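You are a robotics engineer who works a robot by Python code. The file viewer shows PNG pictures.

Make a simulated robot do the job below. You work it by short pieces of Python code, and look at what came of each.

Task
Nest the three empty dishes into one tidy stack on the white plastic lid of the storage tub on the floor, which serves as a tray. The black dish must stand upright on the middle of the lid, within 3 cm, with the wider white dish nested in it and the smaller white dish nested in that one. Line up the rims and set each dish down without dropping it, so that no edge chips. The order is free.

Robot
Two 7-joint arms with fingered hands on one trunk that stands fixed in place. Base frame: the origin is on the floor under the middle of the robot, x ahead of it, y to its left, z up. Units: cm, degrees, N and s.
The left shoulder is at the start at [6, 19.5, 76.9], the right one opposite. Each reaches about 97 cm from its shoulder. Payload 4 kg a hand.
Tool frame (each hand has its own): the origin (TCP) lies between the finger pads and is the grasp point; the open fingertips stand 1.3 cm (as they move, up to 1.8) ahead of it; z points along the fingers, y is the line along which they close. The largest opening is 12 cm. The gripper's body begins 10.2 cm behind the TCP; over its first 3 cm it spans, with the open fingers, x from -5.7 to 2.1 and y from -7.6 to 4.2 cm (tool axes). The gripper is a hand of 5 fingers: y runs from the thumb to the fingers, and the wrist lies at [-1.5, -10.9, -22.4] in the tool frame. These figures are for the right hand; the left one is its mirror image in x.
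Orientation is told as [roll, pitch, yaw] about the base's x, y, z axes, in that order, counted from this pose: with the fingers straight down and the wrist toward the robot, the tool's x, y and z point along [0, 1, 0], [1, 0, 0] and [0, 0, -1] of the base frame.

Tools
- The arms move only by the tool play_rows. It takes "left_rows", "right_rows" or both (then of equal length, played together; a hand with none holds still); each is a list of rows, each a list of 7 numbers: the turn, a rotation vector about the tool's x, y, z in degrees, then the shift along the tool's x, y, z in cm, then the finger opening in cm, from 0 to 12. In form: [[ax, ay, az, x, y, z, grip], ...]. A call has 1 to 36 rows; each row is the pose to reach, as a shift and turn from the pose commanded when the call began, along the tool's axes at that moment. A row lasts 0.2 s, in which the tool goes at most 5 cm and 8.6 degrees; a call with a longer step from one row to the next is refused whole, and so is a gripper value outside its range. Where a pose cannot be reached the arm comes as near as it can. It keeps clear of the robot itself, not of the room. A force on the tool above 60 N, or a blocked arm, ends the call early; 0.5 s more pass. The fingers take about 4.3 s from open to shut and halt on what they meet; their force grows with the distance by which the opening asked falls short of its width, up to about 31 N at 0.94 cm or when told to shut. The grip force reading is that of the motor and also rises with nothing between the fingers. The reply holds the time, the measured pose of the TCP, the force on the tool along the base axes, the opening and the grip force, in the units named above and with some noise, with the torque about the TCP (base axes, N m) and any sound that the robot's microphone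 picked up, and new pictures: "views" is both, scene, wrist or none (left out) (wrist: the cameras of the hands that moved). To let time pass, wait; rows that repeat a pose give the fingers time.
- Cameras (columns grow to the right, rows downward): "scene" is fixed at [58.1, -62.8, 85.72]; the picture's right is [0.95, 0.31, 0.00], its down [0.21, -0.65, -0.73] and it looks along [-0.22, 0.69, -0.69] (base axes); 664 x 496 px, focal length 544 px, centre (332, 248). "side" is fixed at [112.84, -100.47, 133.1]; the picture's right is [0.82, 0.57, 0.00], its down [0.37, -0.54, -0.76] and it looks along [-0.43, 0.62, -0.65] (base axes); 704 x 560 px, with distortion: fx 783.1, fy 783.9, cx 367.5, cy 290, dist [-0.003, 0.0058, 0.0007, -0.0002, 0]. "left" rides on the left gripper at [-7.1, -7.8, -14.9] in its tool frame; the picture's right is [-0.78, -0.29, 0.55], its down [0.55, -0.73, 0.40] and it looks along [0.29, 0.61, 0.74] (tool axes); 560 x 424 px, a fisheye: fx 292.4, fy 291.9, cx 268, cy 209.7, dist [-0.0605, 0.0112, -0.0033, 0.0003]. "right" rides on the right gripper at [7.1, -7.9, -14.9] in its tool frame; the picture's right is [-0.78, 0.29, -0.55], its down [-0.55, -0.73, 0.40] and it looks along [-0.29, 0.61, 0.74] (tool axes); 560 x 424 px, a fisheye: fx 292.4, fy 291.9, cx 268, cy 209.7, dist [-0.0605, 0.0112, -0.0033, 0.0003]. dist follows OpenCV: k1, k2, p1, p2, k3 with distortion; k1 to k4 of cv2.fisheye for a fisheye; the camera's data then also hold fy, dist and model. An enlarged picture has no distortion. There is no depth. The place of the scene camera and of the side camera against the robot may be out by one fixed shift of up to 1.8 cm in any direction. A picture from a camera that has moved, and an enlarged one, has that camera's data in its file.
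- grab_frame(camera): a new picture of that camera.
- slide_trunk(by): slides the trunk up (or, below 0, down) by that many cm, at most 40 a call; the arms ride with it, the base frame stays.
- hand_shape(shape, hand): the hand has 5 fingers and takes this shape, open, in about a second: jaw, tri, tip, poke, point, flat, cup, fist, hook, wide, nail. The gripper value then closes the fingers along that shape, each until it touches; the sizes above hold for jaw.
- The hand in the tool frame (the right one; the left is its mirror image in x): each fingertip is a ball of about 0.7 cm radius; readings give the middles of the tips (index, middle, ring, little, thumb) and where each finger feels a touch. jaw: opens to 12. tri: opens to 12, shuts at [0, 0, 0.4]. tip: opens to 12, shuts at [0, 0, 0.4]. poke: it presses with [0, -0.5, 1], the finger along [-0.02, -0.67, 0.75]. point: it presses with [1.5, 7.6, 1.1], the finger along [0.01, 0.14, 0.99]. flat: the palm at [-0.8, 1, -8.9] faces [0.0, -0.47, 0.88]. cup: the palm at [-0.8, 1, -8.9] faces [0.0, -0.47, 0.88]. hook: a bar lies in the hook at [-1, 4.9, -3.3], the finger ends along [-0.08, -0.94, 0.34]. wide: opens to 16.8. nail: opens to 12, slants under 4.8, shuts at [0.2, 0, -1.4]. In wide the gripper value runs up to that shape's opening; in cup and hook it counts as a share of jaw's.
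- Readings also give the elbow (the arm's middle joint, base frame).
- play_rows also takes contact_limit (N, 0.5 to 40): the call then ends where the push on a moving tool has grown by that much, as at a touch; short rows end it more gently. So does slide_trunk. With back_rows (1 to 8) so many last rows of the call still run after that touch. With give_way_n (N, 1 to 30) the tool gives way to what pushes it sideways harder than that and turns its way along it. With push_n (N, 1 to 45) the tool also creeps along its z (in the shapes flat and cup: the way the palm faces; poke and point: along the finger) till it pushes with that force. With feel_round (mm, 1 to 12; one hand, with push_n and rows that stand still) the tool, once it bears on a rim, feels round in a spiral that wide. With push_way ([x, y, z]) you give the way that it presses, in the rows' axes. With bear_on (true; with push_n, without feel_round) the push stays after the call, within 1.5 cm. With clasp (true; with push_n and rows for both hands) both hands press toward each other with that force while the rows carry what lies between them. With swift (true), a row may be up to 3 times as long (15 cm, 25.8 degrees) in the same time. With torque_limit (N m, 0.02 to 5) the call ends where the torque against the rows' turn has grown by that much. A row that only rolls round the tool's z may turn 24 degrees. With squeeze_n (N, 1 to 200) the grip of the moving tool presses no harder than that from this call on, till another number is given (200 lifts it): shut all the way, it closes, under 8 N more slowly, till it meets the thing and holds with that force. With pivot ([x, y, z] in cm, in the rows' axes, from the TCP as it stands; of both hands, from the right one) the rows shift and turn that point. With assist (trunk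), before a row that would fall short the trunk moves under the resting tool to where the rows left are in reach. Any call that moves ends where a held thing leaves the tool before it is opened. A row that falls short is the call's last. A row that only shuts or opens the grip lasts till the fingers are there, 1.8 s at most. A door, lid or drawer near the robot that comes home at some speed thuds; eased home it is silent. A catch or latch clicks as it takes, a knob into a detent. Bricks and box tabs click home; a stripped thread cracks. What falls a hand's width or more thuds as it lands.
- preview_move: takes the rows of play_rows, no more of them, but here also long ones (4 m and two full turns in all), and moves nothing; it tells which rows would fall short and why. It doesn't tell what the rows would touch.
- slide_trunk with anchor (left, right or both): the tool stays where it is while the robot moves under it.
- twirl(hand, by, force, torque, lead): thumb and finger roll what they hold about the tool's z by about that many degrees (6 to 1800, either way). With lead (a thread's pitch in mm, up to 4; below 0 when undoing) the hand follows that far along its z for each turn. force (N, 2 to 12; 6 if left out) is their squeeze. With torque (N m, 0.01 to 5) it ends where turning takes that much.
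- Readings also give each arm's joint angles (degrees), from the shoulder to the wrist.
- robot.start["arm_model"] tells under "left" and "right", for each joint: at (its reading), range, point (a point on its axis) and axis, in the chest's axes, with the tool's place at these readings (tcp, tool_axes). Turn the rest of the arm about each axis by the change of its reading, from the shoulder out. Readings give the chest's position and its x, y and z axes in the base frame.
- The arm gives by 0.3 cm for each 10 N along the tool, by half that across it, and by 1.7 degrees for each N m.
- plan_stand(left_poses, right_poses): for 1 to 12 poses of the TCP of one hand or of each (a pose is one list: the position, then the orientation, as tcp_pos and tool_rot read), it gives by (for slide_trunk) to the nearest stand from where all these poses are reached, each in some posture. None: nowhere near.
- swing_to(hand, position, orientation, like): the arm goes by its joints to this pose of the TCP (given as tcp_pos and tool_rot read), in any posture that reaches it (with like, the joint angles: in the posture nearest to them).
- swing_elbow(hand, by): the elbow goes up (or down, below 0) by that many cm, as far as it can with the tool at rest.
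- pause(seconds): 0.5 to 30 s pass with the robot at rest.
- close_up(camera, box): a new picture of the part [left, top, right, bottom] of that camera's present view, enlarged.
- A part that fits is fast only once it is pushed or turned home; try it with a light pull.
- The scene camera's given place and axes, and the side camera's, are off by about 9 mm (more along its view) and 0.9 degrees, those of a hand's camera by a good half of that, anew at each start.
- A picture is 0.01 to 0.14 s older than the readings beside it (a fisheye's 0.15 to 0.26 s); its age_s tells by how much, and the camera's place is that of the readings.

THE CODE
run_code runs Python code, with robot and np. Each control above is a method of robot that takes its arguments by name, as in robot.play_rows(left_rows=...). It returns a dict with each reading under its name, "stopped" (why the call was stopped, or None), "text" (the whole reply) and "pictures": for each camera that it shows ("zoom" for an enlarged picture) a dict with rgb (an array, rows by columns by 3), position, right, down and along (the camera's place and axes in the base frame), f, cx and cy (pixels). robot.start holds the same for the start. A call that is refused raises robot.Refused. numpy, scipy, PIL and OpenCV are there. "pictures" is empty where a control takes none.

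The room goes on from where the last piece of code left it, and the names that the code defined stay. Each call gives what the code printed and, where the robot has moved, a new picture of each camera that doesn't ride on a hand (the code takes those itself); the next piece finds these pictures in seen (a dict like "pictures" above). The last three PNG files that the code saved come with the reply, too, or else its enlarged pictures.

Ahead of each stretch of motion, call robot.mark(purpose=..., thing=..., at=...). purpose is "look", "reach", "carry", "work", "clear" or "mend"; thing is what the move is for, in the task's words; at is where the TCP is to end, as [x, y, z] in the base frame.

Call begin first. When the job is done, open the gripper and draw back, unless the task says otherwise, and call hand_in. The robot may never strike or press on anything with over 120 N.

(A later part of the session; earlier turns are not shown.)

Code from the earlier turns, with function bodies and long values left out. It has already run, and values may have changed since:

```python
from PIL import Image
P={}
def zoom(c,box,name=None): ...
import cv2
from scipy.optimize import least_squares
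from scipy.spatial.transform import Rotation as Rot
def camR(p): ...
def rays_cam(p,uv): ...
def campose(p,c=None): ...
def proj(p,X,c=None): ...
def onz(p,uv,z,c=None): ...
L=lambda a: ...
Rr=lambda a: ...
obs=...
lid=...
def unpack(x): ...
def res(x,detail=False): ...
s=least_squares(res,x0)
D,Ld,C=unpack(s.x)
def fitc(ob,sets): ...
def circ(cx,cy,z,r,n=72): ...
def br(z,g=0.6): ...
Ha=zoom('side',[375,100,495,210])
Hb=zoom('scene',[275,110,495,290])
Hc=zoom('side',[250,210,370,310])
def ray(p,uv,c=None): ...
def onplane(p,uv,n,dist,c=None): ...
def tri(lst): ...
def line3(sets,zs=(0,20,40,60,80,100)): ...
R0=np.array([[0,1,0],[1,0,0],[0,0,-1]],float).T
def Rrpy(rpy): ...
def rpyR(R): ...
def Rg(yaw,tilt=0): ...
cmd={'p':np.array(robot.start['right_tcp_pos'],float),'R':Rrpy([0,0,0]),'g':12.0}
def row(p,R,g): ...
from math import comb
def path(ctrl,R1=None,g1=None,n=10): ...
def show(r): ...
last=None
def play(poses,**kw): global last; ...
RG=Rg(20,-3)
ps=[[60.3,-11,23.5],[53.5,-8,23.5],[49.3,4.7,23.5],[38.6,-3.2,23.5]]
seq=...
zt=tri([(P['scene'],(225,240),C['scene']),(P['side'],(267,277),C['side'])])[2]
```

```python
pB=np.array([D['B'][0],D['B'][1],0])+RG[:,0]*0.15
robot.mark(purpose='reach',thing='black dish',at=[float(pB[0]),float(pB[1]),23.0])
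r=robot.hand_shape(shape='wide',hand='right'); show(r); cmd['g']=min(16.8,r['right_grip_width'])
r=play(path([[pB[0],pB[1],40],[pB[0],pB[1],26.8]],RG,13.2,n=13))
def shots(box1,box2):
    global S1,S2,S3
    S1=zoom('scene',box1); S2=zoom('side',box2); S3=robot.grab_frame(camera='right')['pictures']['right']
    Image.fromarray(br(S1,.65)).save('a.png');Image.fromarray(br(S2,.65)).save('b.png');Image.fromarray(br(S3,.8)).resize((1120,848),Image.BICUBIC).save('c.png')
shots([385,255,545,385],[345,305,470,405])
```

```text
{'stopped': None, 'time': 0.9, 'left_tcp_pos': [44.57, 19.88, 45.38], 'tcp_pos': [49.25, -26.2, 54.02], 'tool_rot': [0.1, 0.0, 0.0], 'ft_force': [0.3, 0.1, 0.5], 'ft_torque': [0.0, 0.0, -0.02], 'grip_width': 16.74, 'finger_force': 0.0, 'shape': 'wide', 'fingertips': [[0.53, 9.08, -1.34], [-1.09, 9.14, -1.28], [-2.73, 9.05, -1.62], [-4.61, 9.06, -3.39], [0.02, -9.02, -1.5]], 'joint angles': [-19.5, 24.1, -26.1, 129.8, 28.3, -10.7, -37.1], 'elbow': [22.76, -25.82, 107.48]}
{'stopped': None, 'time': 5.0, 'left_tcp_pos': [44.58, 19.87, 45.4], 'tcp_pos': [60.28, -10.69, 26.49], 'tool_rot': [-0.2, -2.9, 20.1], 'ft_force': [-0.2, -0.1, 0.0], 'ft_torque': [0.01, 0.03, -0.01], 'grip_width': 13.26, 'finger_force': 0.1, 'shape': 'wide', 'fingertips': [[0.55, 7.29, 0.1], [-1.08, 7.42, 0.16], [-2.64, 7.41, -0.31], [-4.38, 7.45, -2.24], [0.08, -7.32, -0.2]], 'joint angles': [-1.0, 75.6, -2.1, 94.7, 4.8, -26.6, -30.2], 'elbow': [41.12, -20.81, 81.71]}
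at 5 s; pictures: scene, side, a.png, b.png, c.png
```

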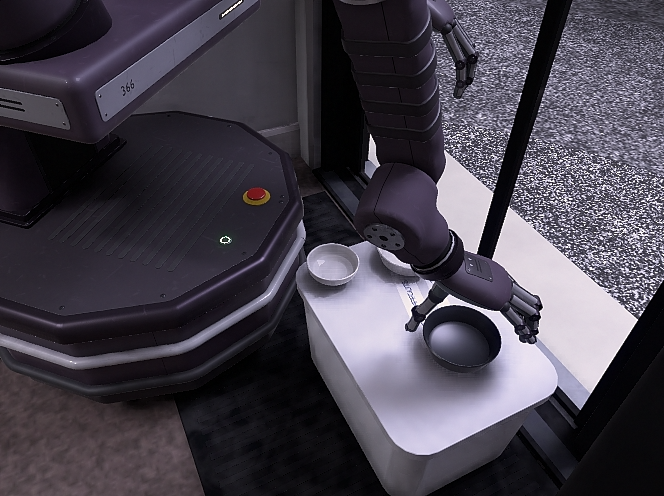

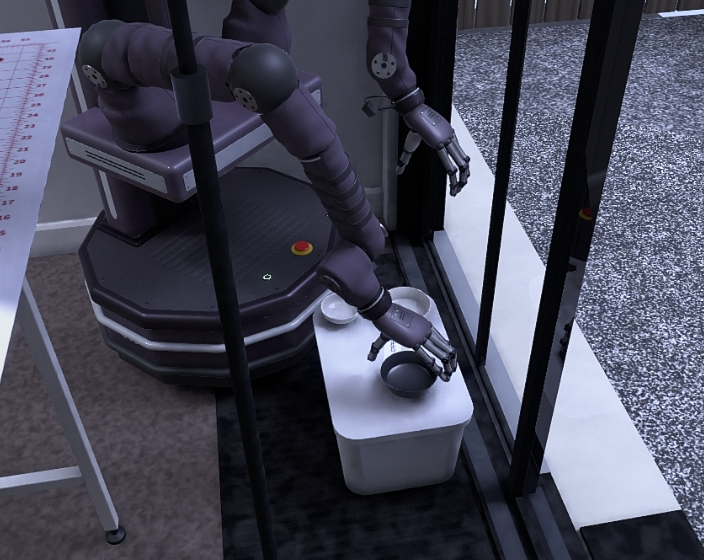

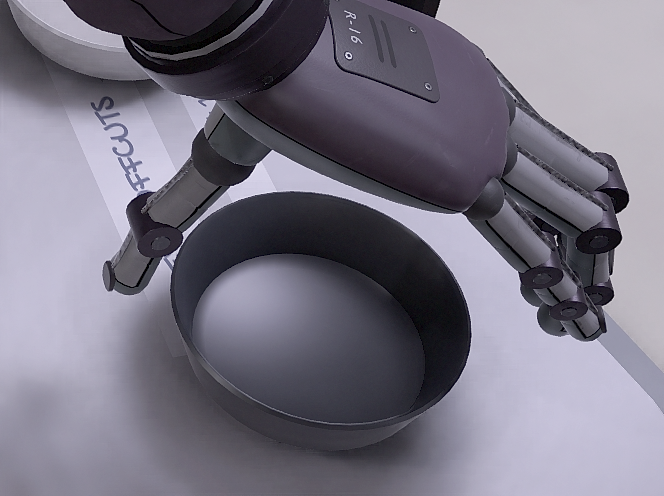

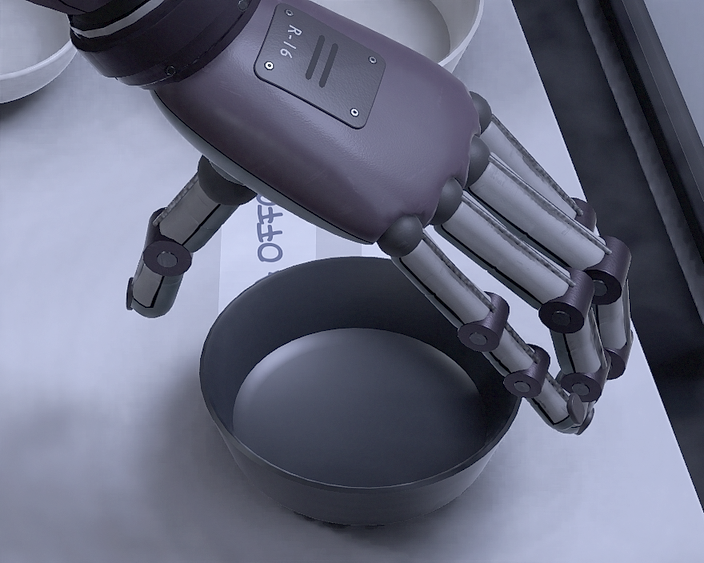

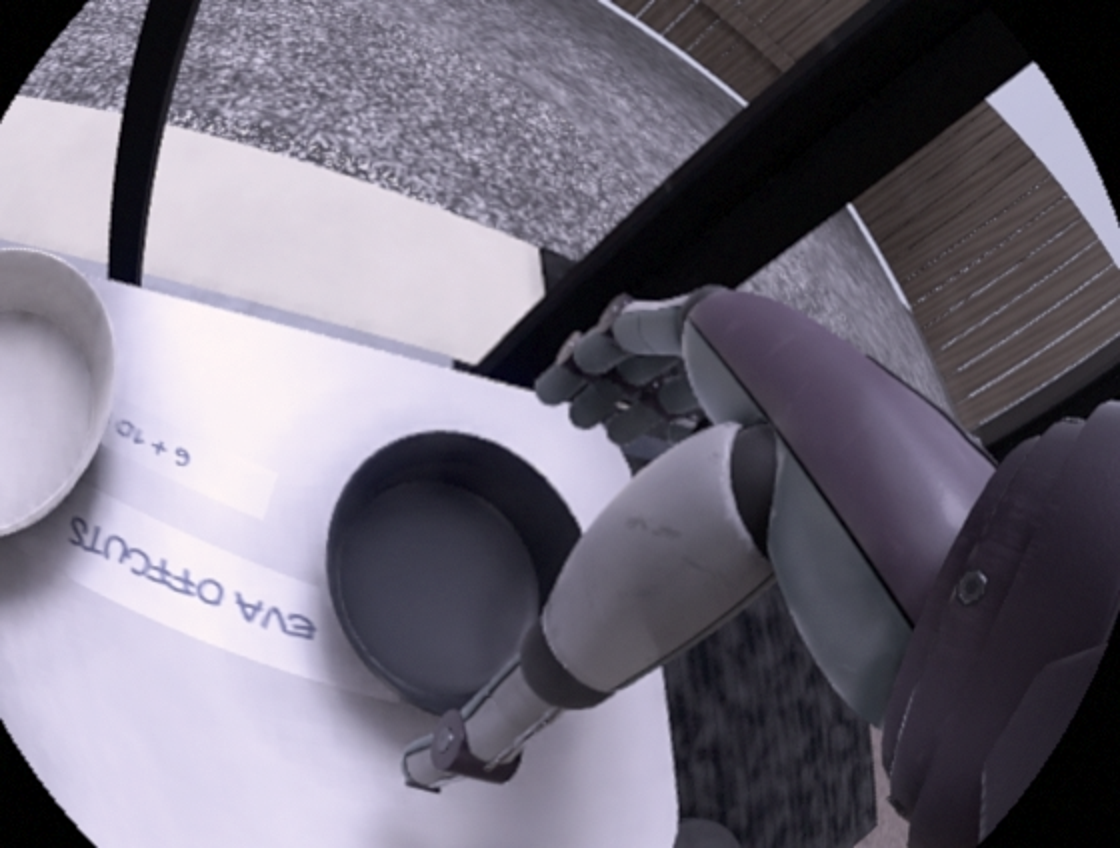

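```python
def tipsW(r):
    R=Rrpy(r['right_tool_rot']); return np.array(r['right_tcp_pos'])+np.array(r['right_fingertips'])@R.T
def overlay(p,c,tips=None,curves=(),sc=1,g=.65,crop=None):
    im=br(p,g); ox=oy=0
    if crop: im=im[crop[1]:crop[3],crop[0]:crop[2]]; ox,oy=crop[:2]
    im=cv2.resize(np.ascontiguousarray(im),None,fx=sc,fy=sc,interpolation=cv2.INTER_CUBIC)
    def dots(X,col):
        for u in (proj(p,X,c)-[ox,oy]+.5)*sc-.5:
            if np.all(np.abs(u)<5000): cv2.circle(im,(int(round(u[0])),int(round(u[1]))),1,col,-1)
    o,_=campose(p,c)
    if tips is not None:
        for t in tips:
            d=t-o; d/=np.linalg.norm(d); a=np.cross(d,[0,0,1]); a/=np.linalg.norm(a); b=np.cross(d,a)
            th=np.linspace(0,2*np.pi,17)[:,None]; dots(np.r_[[t],t+.7*(np.cos(th)*a+np.sin(th)*b)],(255,255,0))
    for X in curves: dots(X,(255,0,0))
    return Image.fromarray(im)
def boxat(cn,X,w):
    u=proj(P[cn],[X],C[cn])[0]; h=w*P[cn]['rgb'].shape[0]/P[cn]['rgb'].shape[1]
    return [int(u[0]-w/2),int(u[1]-h/2),int(u[0]+w/2),int(u[1]+h/2)]
rH=last; TH=tipsW(rH); print(TH, cmd['p'])
H1=zoom('scene',[398,280,542,385]); H2=zoom('side',[360,318,464,402]); H3=S3; H4=robot.grab_frame(camera='left')['pictures']['left']
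cv=[circ(*D['B']),circ(*D['W'])]
overlay(H1,C['scene'],TH,cv,1.5).save('a.png');overlay(H2,C['side'],TH,cv,1.5).save('b.png');overlay(H3,C['right'],TH,cv,4,crop=(140,160,380,410)).save('c.png')
print(robot.grab_frame(camera='right')['text'])
```

```text
[[ 66.93  -7.67  26.76]
 [ 67.62  -9.16  26.71]
 [ 68.12 -10.63  27.18]
 [ 68.66 -12.28  29.12]
 [ 53.38 -13.13  26.32]] [ 60.25 -10.84  26.8 ]
taken
at 5 s; pictures: a.png, b.png, c.png
```

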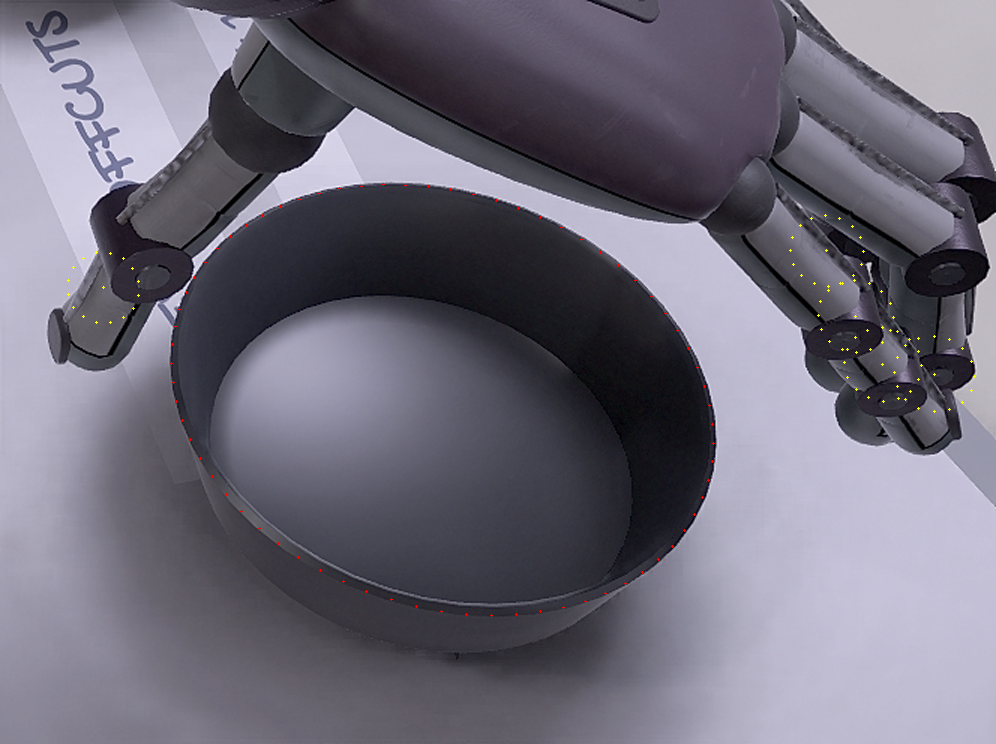

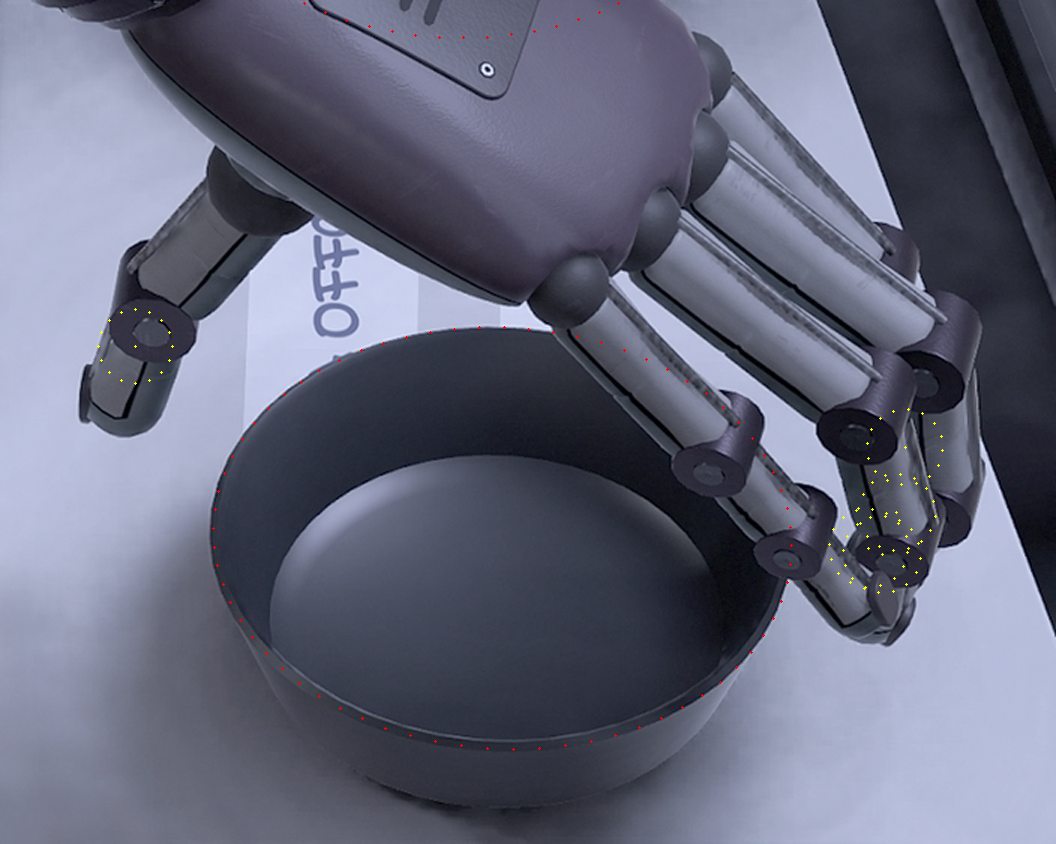

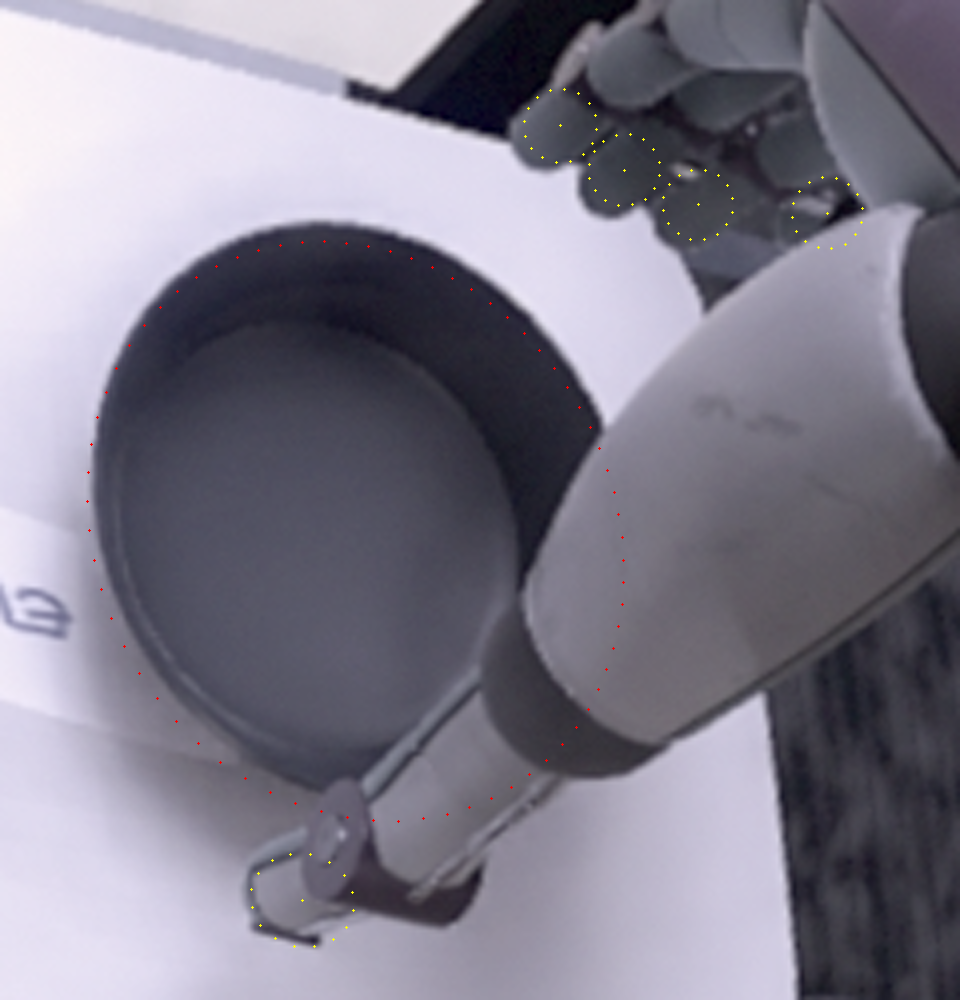

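```python
def un(a,sc,off=(0,0)): return (np.array(a,float)+.5)/sc-.5+off
obs+= [('B','right',H3,un([(93,480),(105,390),(150,305),(230,240),(330,221),(430,245),(520,310),(580,385),(105,570),(150,665),(230,745),(310,787)],4,(140,160))),
('W','right',H3,un([(20,248),(60,259),(95,292),(115,355),(107,420),(75,485),(35,520),(5,536)],2))]
lid+=[(2,'right',H3,un([(150,290),(300,325),(440,367),(520,388)],2)),(1,'right',H3,un([(664,680),(674,750),(679,820)],2))]
st=robot.start; T0=tipsW(st); TL=np.array(st['left_tcp_pos'])+np.array(st['left_fingertips'])@Rrpy(st['left_tool_rot']).T
fd=np.array([[0,-.05,1],[0,-.25,.97],[0,-.2,.98],[0,.45,.89],[0,-.35,.94]])
RH=Rrpy(rH['right_tool_rot'])
tobs=[('scene',H1,un((97,333),1.5),TH[4],RH@fd[4]),('scene',H1,un((922,422),1.5),TH[3],RH@fd[3]),
('side',H2,un((126,396),1.5),TH[4],RH@fd[4]),('side',H2,un((868,607),1.5),TH[3],RH@fd[3]),
('right',H3,un((547,133),4,(140,160)),TH[0],RH@fd[0]),('right',H3,un((613,181),4,(140,160)),TH[1],RH@fd[1]),('right',H3,un((292,893),4,(140,160)),TH[4],RH@fd[4]),
('scene',Hb,(99,279),T0[4],R0@fd[4]),('scene',Hb,(484,430),T0[3],R0@fd[3]),('side',Hc,(133,281),T0[4],R0@fd[4]),('side',Hc,(412,482),T0[3],R0@fd[3]),
('side',Ha,(164,363),TL[4],R0@fd[4]),('side',Ha,(443,475),TL[0],R0@fd[0])]
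def res2(x,detail=False):
    out=[res(x[:42],detail)]; D,Ld,C=unpack(x)
    for cn,p,uv,T,dv in tobs:
        o,d=ray(p,[uv],C[cn]); d=d[0]; X=T+x[42]*dv-o; e=X-d*(X@d); out.append(e/0.1)
        if detail: print(cn,e)
    return np.concatenate(out)
s2=least_squares(res2,np.r_[s.x,0.3]); res2(s2.x,True); D,Ld,C=unpack(s2.x); print(D,Ld,C,s2.x[42]); print(np.sqrt(np.diag(np.linalg.inv(s2.jac.T@s2.jac)))[[0,1,2,14,42]])
```

```text
B scene 0.03 0.06
B side 0.02 0.02
B left -0.04 0.1
B right 0.0 0.07
W side 0.02 0.04
W scene 0.01 0.03
W left -0.06 0.06
W right 0.03 0.07
S scene 0.01 0.05
S side -0.01 0.05
S left 0.0 0.1
S right -0.01 0.02
B right -0.03 0.04
W right 0.01 0.03
0 scene [-0.12  0.07 -0.05]
1 scene [-0.04 -0.02  0.04]
2 scene [-0.09 -0.22 -0.34]
3 scene [-0.07 -0.04 -0.01]
0 side [ 0.05  0.06 -0.1 ]
1 side [-0.06 -0.01  0.05]
2 side [-0.11 -0.02  0.09]
3 side [0.   0.03 0.01]
0 right [ 0.05 -0.08 -0.09]
1 right [ 0.17 -0.05 -0.18]
2 right [0.02 0.07 0.11]
0 left [0.06 0.02 0.13]
1 left [ 0.03 -0.02  0.1 ]
2 left [ 0.23  0.05 -0.  ]
3 left [0.06 0.01 0.02]
2 right [ 0.02  0.2  -0.04  0.01]
1 right [-0.04  0.08 -0.06]
scene [-0.09 -0.03 -0.02]
scene [0.04 0.01 0.01]
side [-0.01 -0.01 -0.  ]
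side [-0.14  0.02  0.08]
right [-0.04 -0.12 -0.05]
right [-0.03 -0.01 -0.03]
right [ 0.07 -0.03  0.03]
scene [-0.09 -0.13 -0.1 ]
scene [0.18 0.13 0.12]
side [-0.02 -0.03 -0.01]
side [ 0.09  0.07 -0.01]
side [0.03 0.09 0.09]
side [0.05 0.05 0.03]
{'B': array([ 60.22, -10.63,  24.36,   5.44]), 'W': array([49.26,  4.96, 24.47,  5.48]), 'S': array([38.56, -2.85, 24.38,  4.23])} [53.43 -7.69 21.38 44.7  13.25 18.74] {'scene': array([-0.62, -0.75,  1.2 ,  0.08,  0.06, -1.42]), 'side': array([ 0.43, -0.65,  0.67,  0.09, -0.04,  0.69]), 'left': array([-0.59, -0.04, -0.46,  0.03,  0.03,  0.21]), 'right': array([ 0.47, -0.19, -0.53,  0.51, -0.08,  0.05])} 0.09513513613779126
[0.04 0.05 0.12 0.12 0.09]
at 5 s; pictures: none, as the robot has not moved
```

```python
def meas(): return np.array(last['right_tcp_pos'],float)
off=cmd['p']-meas(); print(off)
tB=np.array([D['B'][0],D['B'][1],24.05])+RG[:,0]*0.2-RG[:,1]*0.25; tB[2]=24.05
robot.mark(purpose='reach',thing='black dish',at=[float(v) for v in tB])
r=play(path([tB+off],RG,12.8,n=5),contact_limit=4)
if r['stopped'] is None:
    r=play([(cmd['p'],RG,g) for g in (12.3,11.8,11.4,11.0,10.6,10.2,10.2,10.2)],squeeze_n=12)
print(r['text'])
shots([398,285,542,390],[360,322,464,406])
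```

```text
[-0.03 -0.15  0.31]
{'stopped': None, 'time': 6.7, 'left_tcp_pos': [44.58, 19.87, 45.41], 'tcp_pos': [59.86, -10.58, 24.09], 'tool_rot': [-0.2, -2.9, 20.1], 'ft_force': [-0.4, 0.0, -0.1], 'ft_torque': [-0.01, 0.01, 0.02], 'grip_width': 12.96, 'finger_force': 0.0, 'shape': 'wide', 'fingertips': [[0.5, 7.14, 0.25], [-1.07, 7.18, 0.2], [-2.65, 7.15, -0.18], [-4.27, 6.94, -1.79], [-0.01, -7.05, -0.11]], 'joint angles': [0.0, 79.0, -1.9, 92.4, 3.8, -27.8, -30.1], 'elbow': [41.42, -20.38, 79.51]}
{'stopped': None, 'time': 9.1, 'left_tcp_pos': [44.58, 19.87, 45.4], 'tcp_pos': [59.87, -10.57, 24.13], 'tool_rot': [-0.2, -2.9, 20.1], 'ft_force': [-0.3, 0.4, 0.5], 'mean force': [-0.12, -0.13, 0.34], 'ft_torque': [-0.02, 0.03, 0.04], 'grip_width': 10.83, 'finger_force': 11.3, 'shape': 'wide', 'fingertips': [[0.66, 6.1, 0.46], [-1.12, 6.12, 0.36], [-2.78, 5.89, -0.01], [-4.22, 5.98, -1.45], [-0.12, -5.63, 0.55]], 'touch': [[0.53, 5.86, -0.05], [-1.03, 5.64, 0.28], [-2.6, 5.61, -0.1], None, [-0.01, -4.87, -0.45]], 'joint angles': [-0.1, 78.9, -2.0, 92.4, 3.9, -27.7, -30.2], 'elbow': [41.23, -20.45, 79.74]}
time: 9.1
left_tcp_pos: [44.58, 19.87, 45.4]
left_tool_rot: [0.1, -0.2, 0.0]
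left_ft_force: [-0.5, 0.7, 0.3]
left_mean force: [-0.11, -0.06, -0.08]
left_ft_torque: [-0.02, -0.03, 0.02]
left_grip_width: 11.96
left_finger_force: 0.1
left_shape: jaw
left_fingertips: [[-0.6, 6.74, 0.44], [1.1, 6.78, 0.47], [2.79, 6.93, 0.03], [4.28, 6.88, -1.78], [0.03, -6.7, 0.18]]
left_joint angles: [-2.0, 36.0, -1.1, 137.1, 29.7, -34.4, -36.0]
left_elbow: [29.68, 27.82, 101.85]
right_tcp_pos: [59.87, -10.57, 24.13]
right_tool_rot: [-0.2, -2.9, 20.1]
right_ft_force: [-0.3, 0.4, 0.5]
right_mean force: [-0.12, -0.13, 0.34]
right_ft_torque: [-0.02, 0.03, 0.04]
right_grip_width: 10.83
right_finger_force: 11.3
right_shape: wide
right_fingertips: [[0.66, 6.1, 0.46], [-1.12, 6.12, 0.36], [-2.78, 5.89, -0.01], [-4.22, 5.98, -1.45], [-0.12, -5.63, 0.55]]
right_touch: [[0.53, 5.86, -0.05], [-1.03, 5.64, 0.28], [-2.6, 5.61, -0.1], -, [-0.01, -4.87, -0.45]]
right_joint angles: [-0.1, 78.9, -2.0, 92.4, 3.9, -27.7, -30.2]
right_elbow: [41.23, -20.45, 79.74]
right joints allow a turn about the tool's z of: [350.0, -200.0]
trunk travel left (down, up): [-19.1, 39.9]
chest position: [-1.09, 0.11, 77.22]
chest axes: [[0.9999, 0.0, 0.0147], [0.0, 1.0, -0.0003], [-0.0147, 0.0003, 0.9999]]
at 9 s; pictures: scene, side, a.png, b.png, c.png
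```

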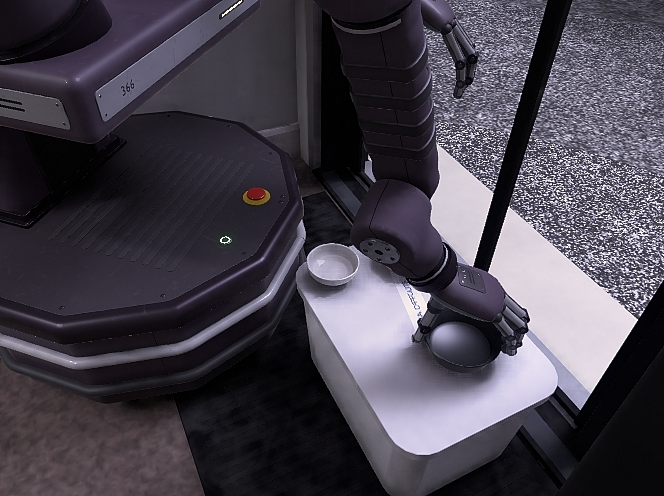

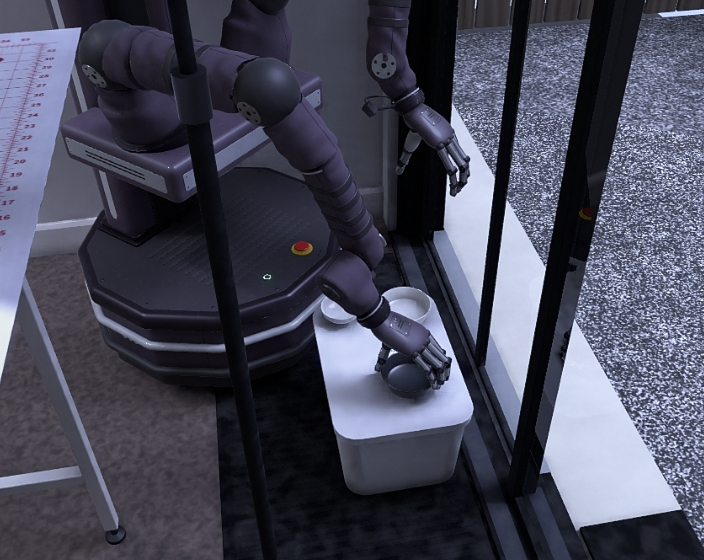

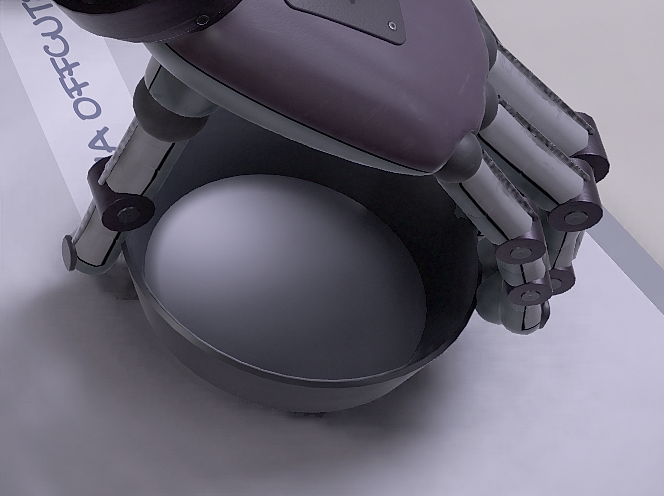

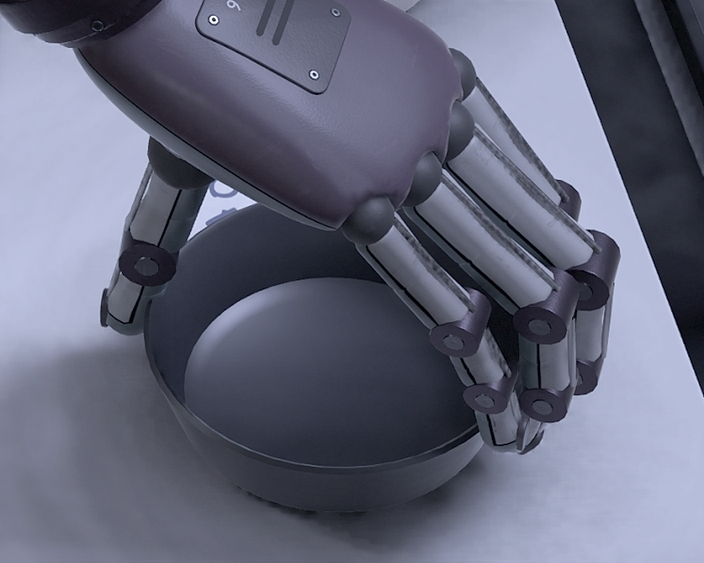

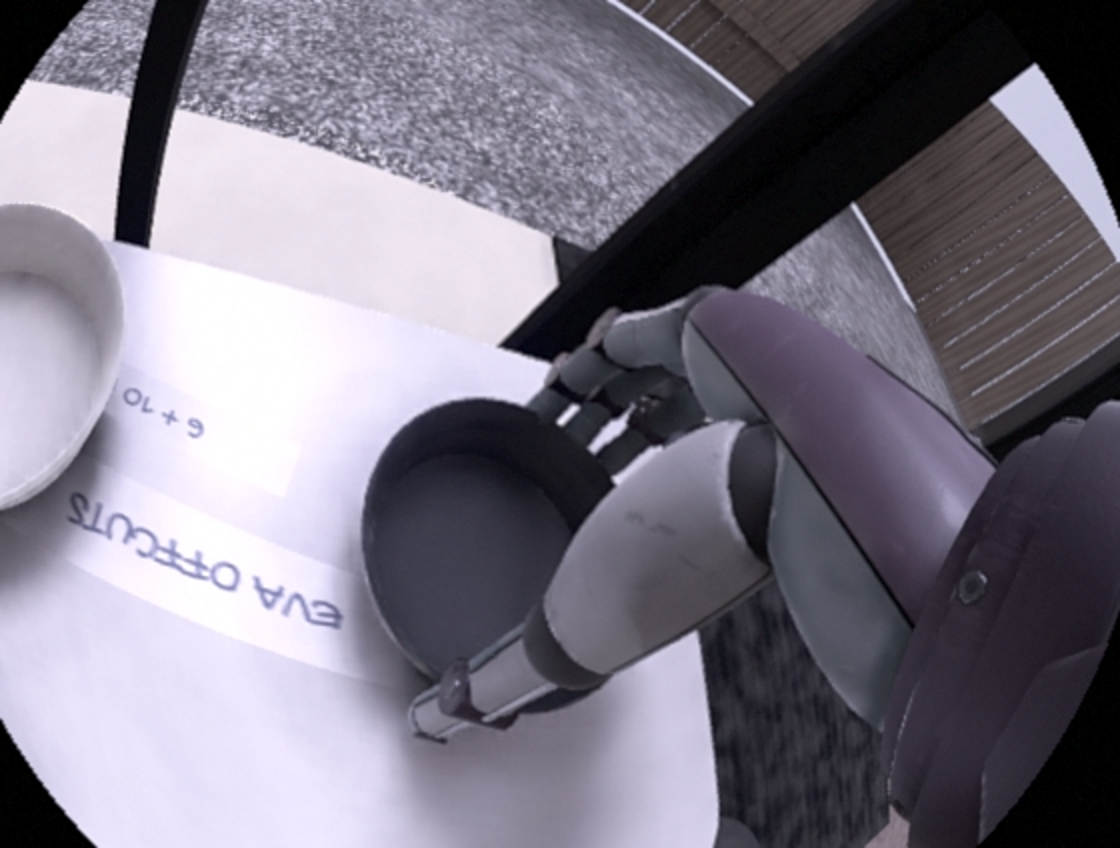

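```python
zgB=cmd['p'][2]; zmB=meas()[2]
cB=meas()+RG[:,1]*0.48-RG[:,0]*0.2; dxy=np.r_[Ld[:2]-cB[:2],0]; print(cB,dxy)
p0=cmd['p'].copy(); up=np.array([0,0,1.])
robot.mark(purpose='carry',thing='black dish',at=[float(v) for v in meas()+dxy])
ps=path([p0+3*up,p0+dxy+3*up,p0+dxy+0.7*up],n=10)
r=play(ps)
shots(boxat('scene',[53.4,-7.7,24],144),boxat('side',[53.4,-7.7,24],104))
```

```text
[ 60.39 -10.59  24.16] [-6.96  2.9   0.  ]
{'stopped': None, 'time': 11.3, 'left_tcp_pos': [44.59, 19.87, 45.41], 'tcp_pos': [53.04, -7.72, 24.82], 'tool_rot': [-0.2, -2.9, 20.1], 'ft_force': [0.4, -0.2, 0.1], 'ft_torque': [-0.01, -0.01, -0.02], 'grip_width': 10.82, 'finger_force': 12.1, 'shape': 'wide', 'fingertips': [[0.66, 6.1, 0.46], [-1.12, 6.12, 0.36], [-2.7, 5.96, 0.0], [-4.22, 5.98, -1.45], [0.01, -5.8, 0.5]], 'touch': [[0.54, 5.81, -0.06], [-0.97, 5.56, 0.33], [-2.37, 5.51, -0.12], None, [-0.01, -5.01, -0.54]], 'joint angles': [-2.2, 77.3, 0.3, 104.9, 8.2, -38.7, -32.4], 'elbow': [41.22, -19.58, 81.13]}
at 11 s; pictures: scene, side, a.png, b.png, c.png
```

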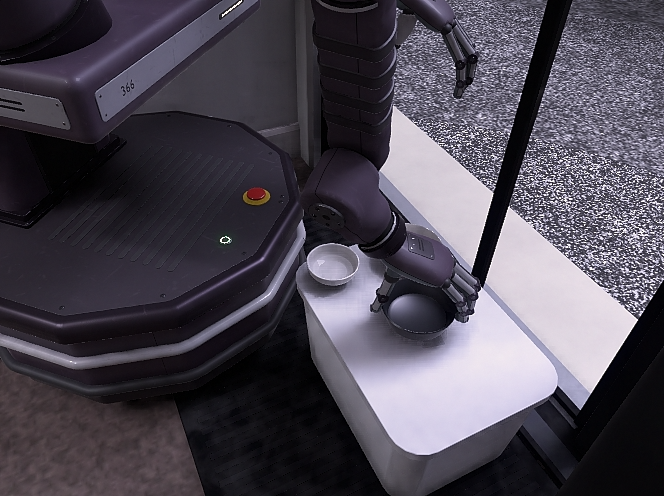

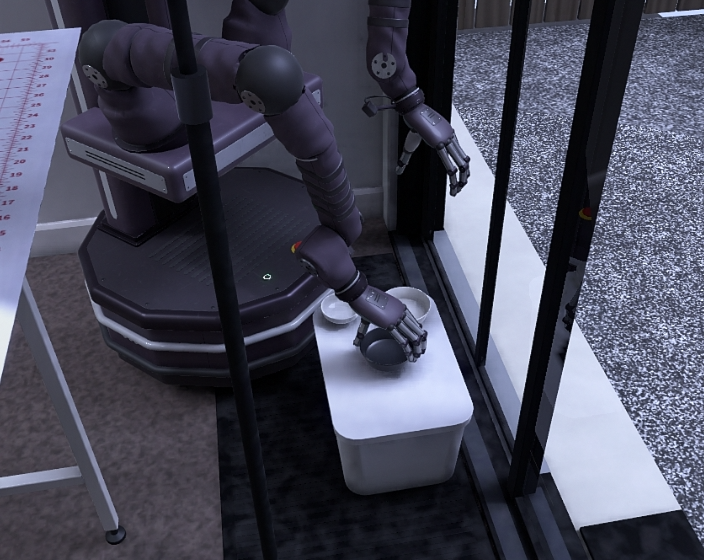

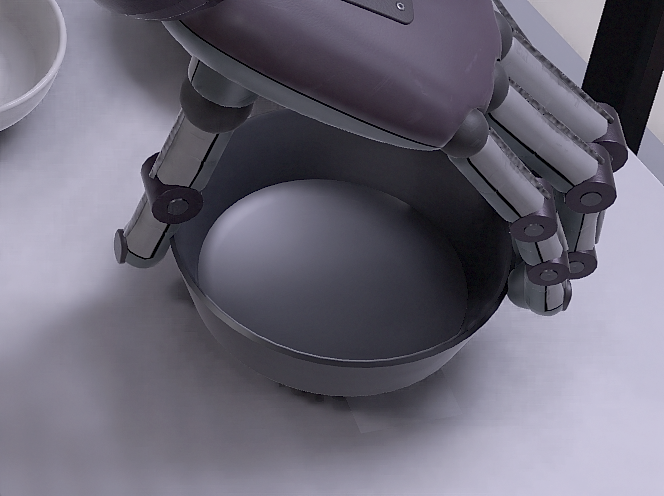

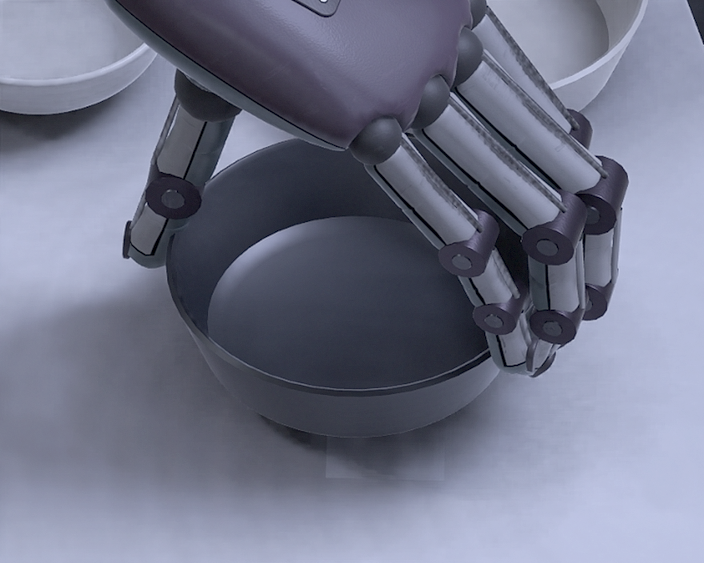

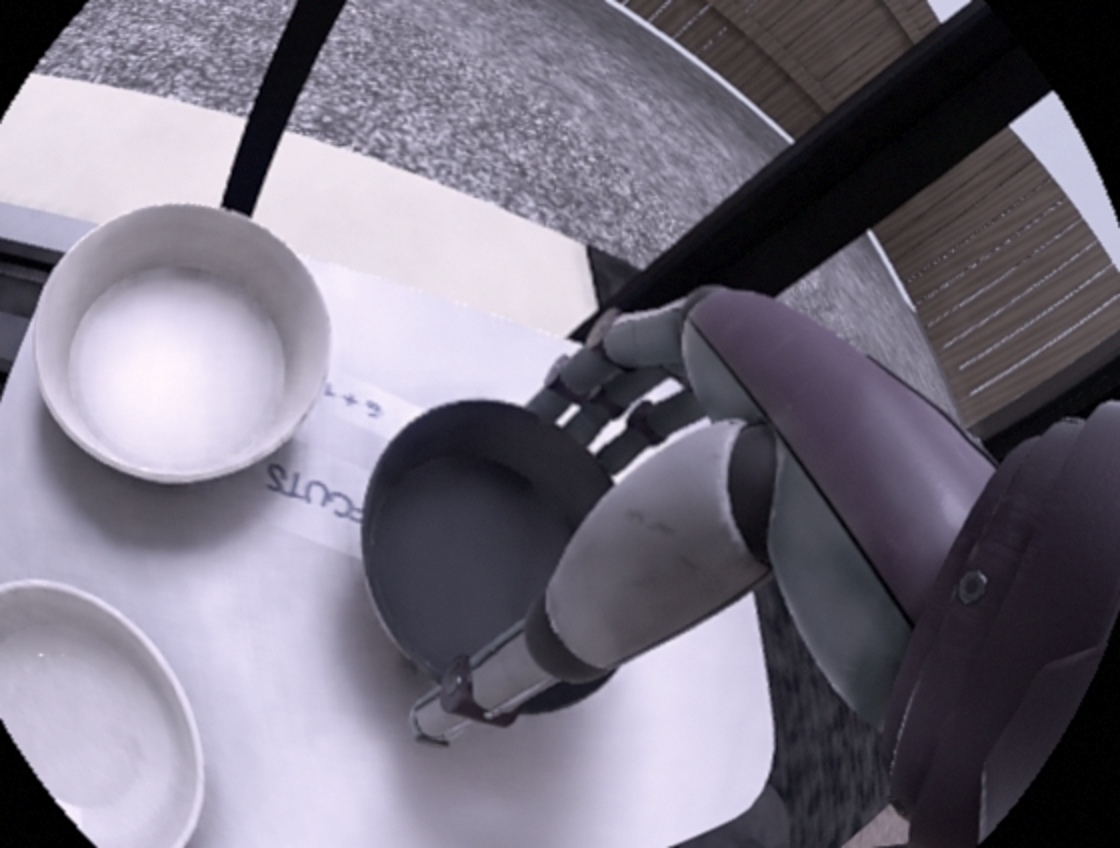

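```python
K3=S3; K1=S1; K2=S2; rK=last
p0=cmd['p'].copy()
r=play([(p0-up*0.14*i,RG,10.2) for i in range(1,8)],contact_limit=2.5)
print(r['text'][:200])
```

```text
{'stopped': "stopped in row 7 (right hand): the force on the tool changed by as much as was asked; the commanded pose now lies on the row's line, as far along as the tool got", 'time': 13.5, 'left_tcp_pos': [44.58, 19.87, 45.39], 'tcp_pos': [53.05, -7.59, 24.22], 'tool_rot': [0.0, -2.8, 20.0], 'ft_force': [-0.1, 0.9, 0.9], 'ft_torque': [-0.03, 0.02, -0.03], 'grip_width': 10.76, 'finger_force': 12.4, 'shape': 'wide', 'fingertips': [[0.66, 6.1, 0.46], [-1.12, 6.12, 0.36], [-2.7, 5.96, 0.0], [-4.22, 5.98, -1.45], [0.15, -5.84, 0.51]], 'touch': [[0.53, 5.7, -0.12], [-0.98, 5.62, 0.28], [-2.34, 5.43, -0.09], None, [-0.06, -4.97, -0.5]], 'joint angles': [-2.1, 78.4, 0.2, 103.8, 8.0, -38.6, -32.3], 'elbow': [41.2, -19.16, 80.59]}
time: 13.5
left_tcp_pos: [44.58, 19.87, 45.39]
left_tool_rot: [0.1, -0.1, 0.0]
left_ft_force: [-1.0, -0.3, 0.3]
left_ft_torque: [0.0, 0.02, 0.02]
left_grip_width: 11.96
left_finger_force: 0.0
left_sha
at 13 s; pictures: scene, side
```

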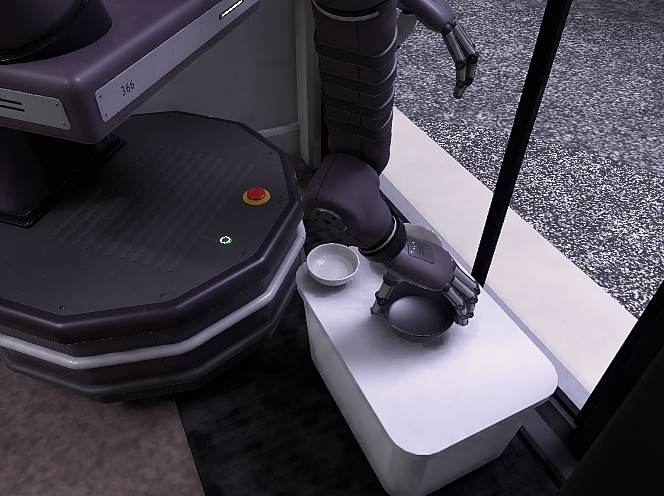

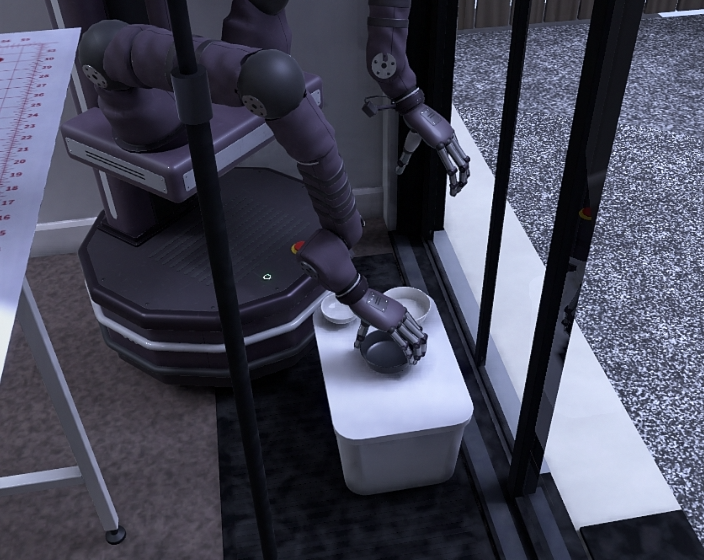

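```python
obs+=[('W','right',K3,un([(34,340),(48,283),(90,233),(140,209),(190,204),(250,216),(300,256),(326,305),(331,350),(318,400),(280,446),(230,474),(170,483),(110,466),(60,425),(40,385)],2)),
('S','right',K3,un([(5,583),(40,579),(90,594),(140,636),(180,690),(201,750),(203,800),(196,840)],2))]
s2=least_squares(res2,s2.x); D,Ld,C=unpack(s2.x); print(D,Ld)
cmd['R']=RG; cmd['p']=meas()
p0=cmd['p'].copy()
robot.mark(purpose='clear',thing='black dish',at=[float(v) for v in p0])
r=play([(p0,RG,g) for g in (10.8,11.3,11.8,12.3,12.8)])
RW=Rg(20,-1.5)
tW=np.array([D['W'][0],D['W'][1],0])+RW[:,0]*0.2-RW[:,1]*0.35; tW[2]=24.33
robot.mark(purpose='reach',thing='wider white dish',at=[float(v) for v in tW])
cmd['p']=meas(); p0=cmd['p'].copy()
ps=path([p0+4*up,p0+6*up,tW+6.5*up,tW+2.3*up],RW,12.8,n=13)
print(np.array([q[0] for q in ps]))
r=play(ps)
shots(boxat('scene',[51,-1,24],170),boxat('side',[51,-1,24],140))
```

```text
{'B': array([ 60.23, -10.59,  24.19,   5.46]), 'W': array([49.16,  5.11, 24.18,  5.5 ]), 'S': array([38.41, -2.75, 24.11,  4.24])} [53.4  -7.66 21.21 44.82 13.3  18.82]
{'stopped': None, 'time': 16.4, 'left_tcp_pos': [44.58, 19.87, 45.4], 'tcp_pos': [53.02, -7.59, 24.2], 'tool_rot': [-0.1, -2.9, 20.0], 'ft_force': [-0.3, -0.5, -0.6], 'mean force': [0.08, 0.0, 0.17], 'ft_torque': [0.01, 0.01, 0.01], 'grip_width': 12.97, 'finger_force': 0.0, 'shape': 'wide', 'fingertips': [[0.6, 7.06, 0.13], [-1.05, 7.11, 0.24], [-2.82, 7.23, -0.2], [-4.3, 7.24, -1.9], [0.0, -7.15, -0.2]], 'joint angles': [-2.0, 78.4, 0.3, 103.9, 7.8, -38.9, -32.3], 'elbow': [41.47, -19.84, 80.56]}
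[[53.02 -7.59 24.43]
 [53.02 -7.58 25.08]
 [52.99 -7.5  26.03]
 [52.88 -7.16 27.11]
 [52.59 -6.29 28.15]
 [52.05 -4.68 28.98]
 [51.28 -2.38 29.44]
 [50.42  0.22 29.45]
 [49.64  2.55 29.04]
 [49.1   4.16 28.31]
 [48.84  4.95 27.5 ]
 [48.77  5.16 26.87]
 [48.76  5.18 26.63]]
{'stopped': None, 'time': 19.4, 'left_tcp_pos': [44.58, 19.89, 45.39], 'tcp_pos': [48.69, 5.02, 26.67], 'tool_rot': [0.0, -1.5, 20.0], 'ft_force': [0.1, -0.1, -0.2], 'ft_torque': [-0.01, -0.01, -0.01], 'grip_width': 12.97, 'finger_force': 0.0, 'shape': 'wide', 'fingertips': [[0.6, 7.06, 0.13], [-1.05, 7.11, 0.24], [-2.78, 7.21, -0.2], [-4.32, 7.14, -1.93], [0.0, -7.15, -0.2]], 'joint angles': [-19.5, 81.0, 3.4, 102.4, 29.2, -39.9, -35.6], 'elbow': [39.23, -8.86, 82.79]}
at 19 s; pictures: scene, side, a.png, b.png, c.png
```

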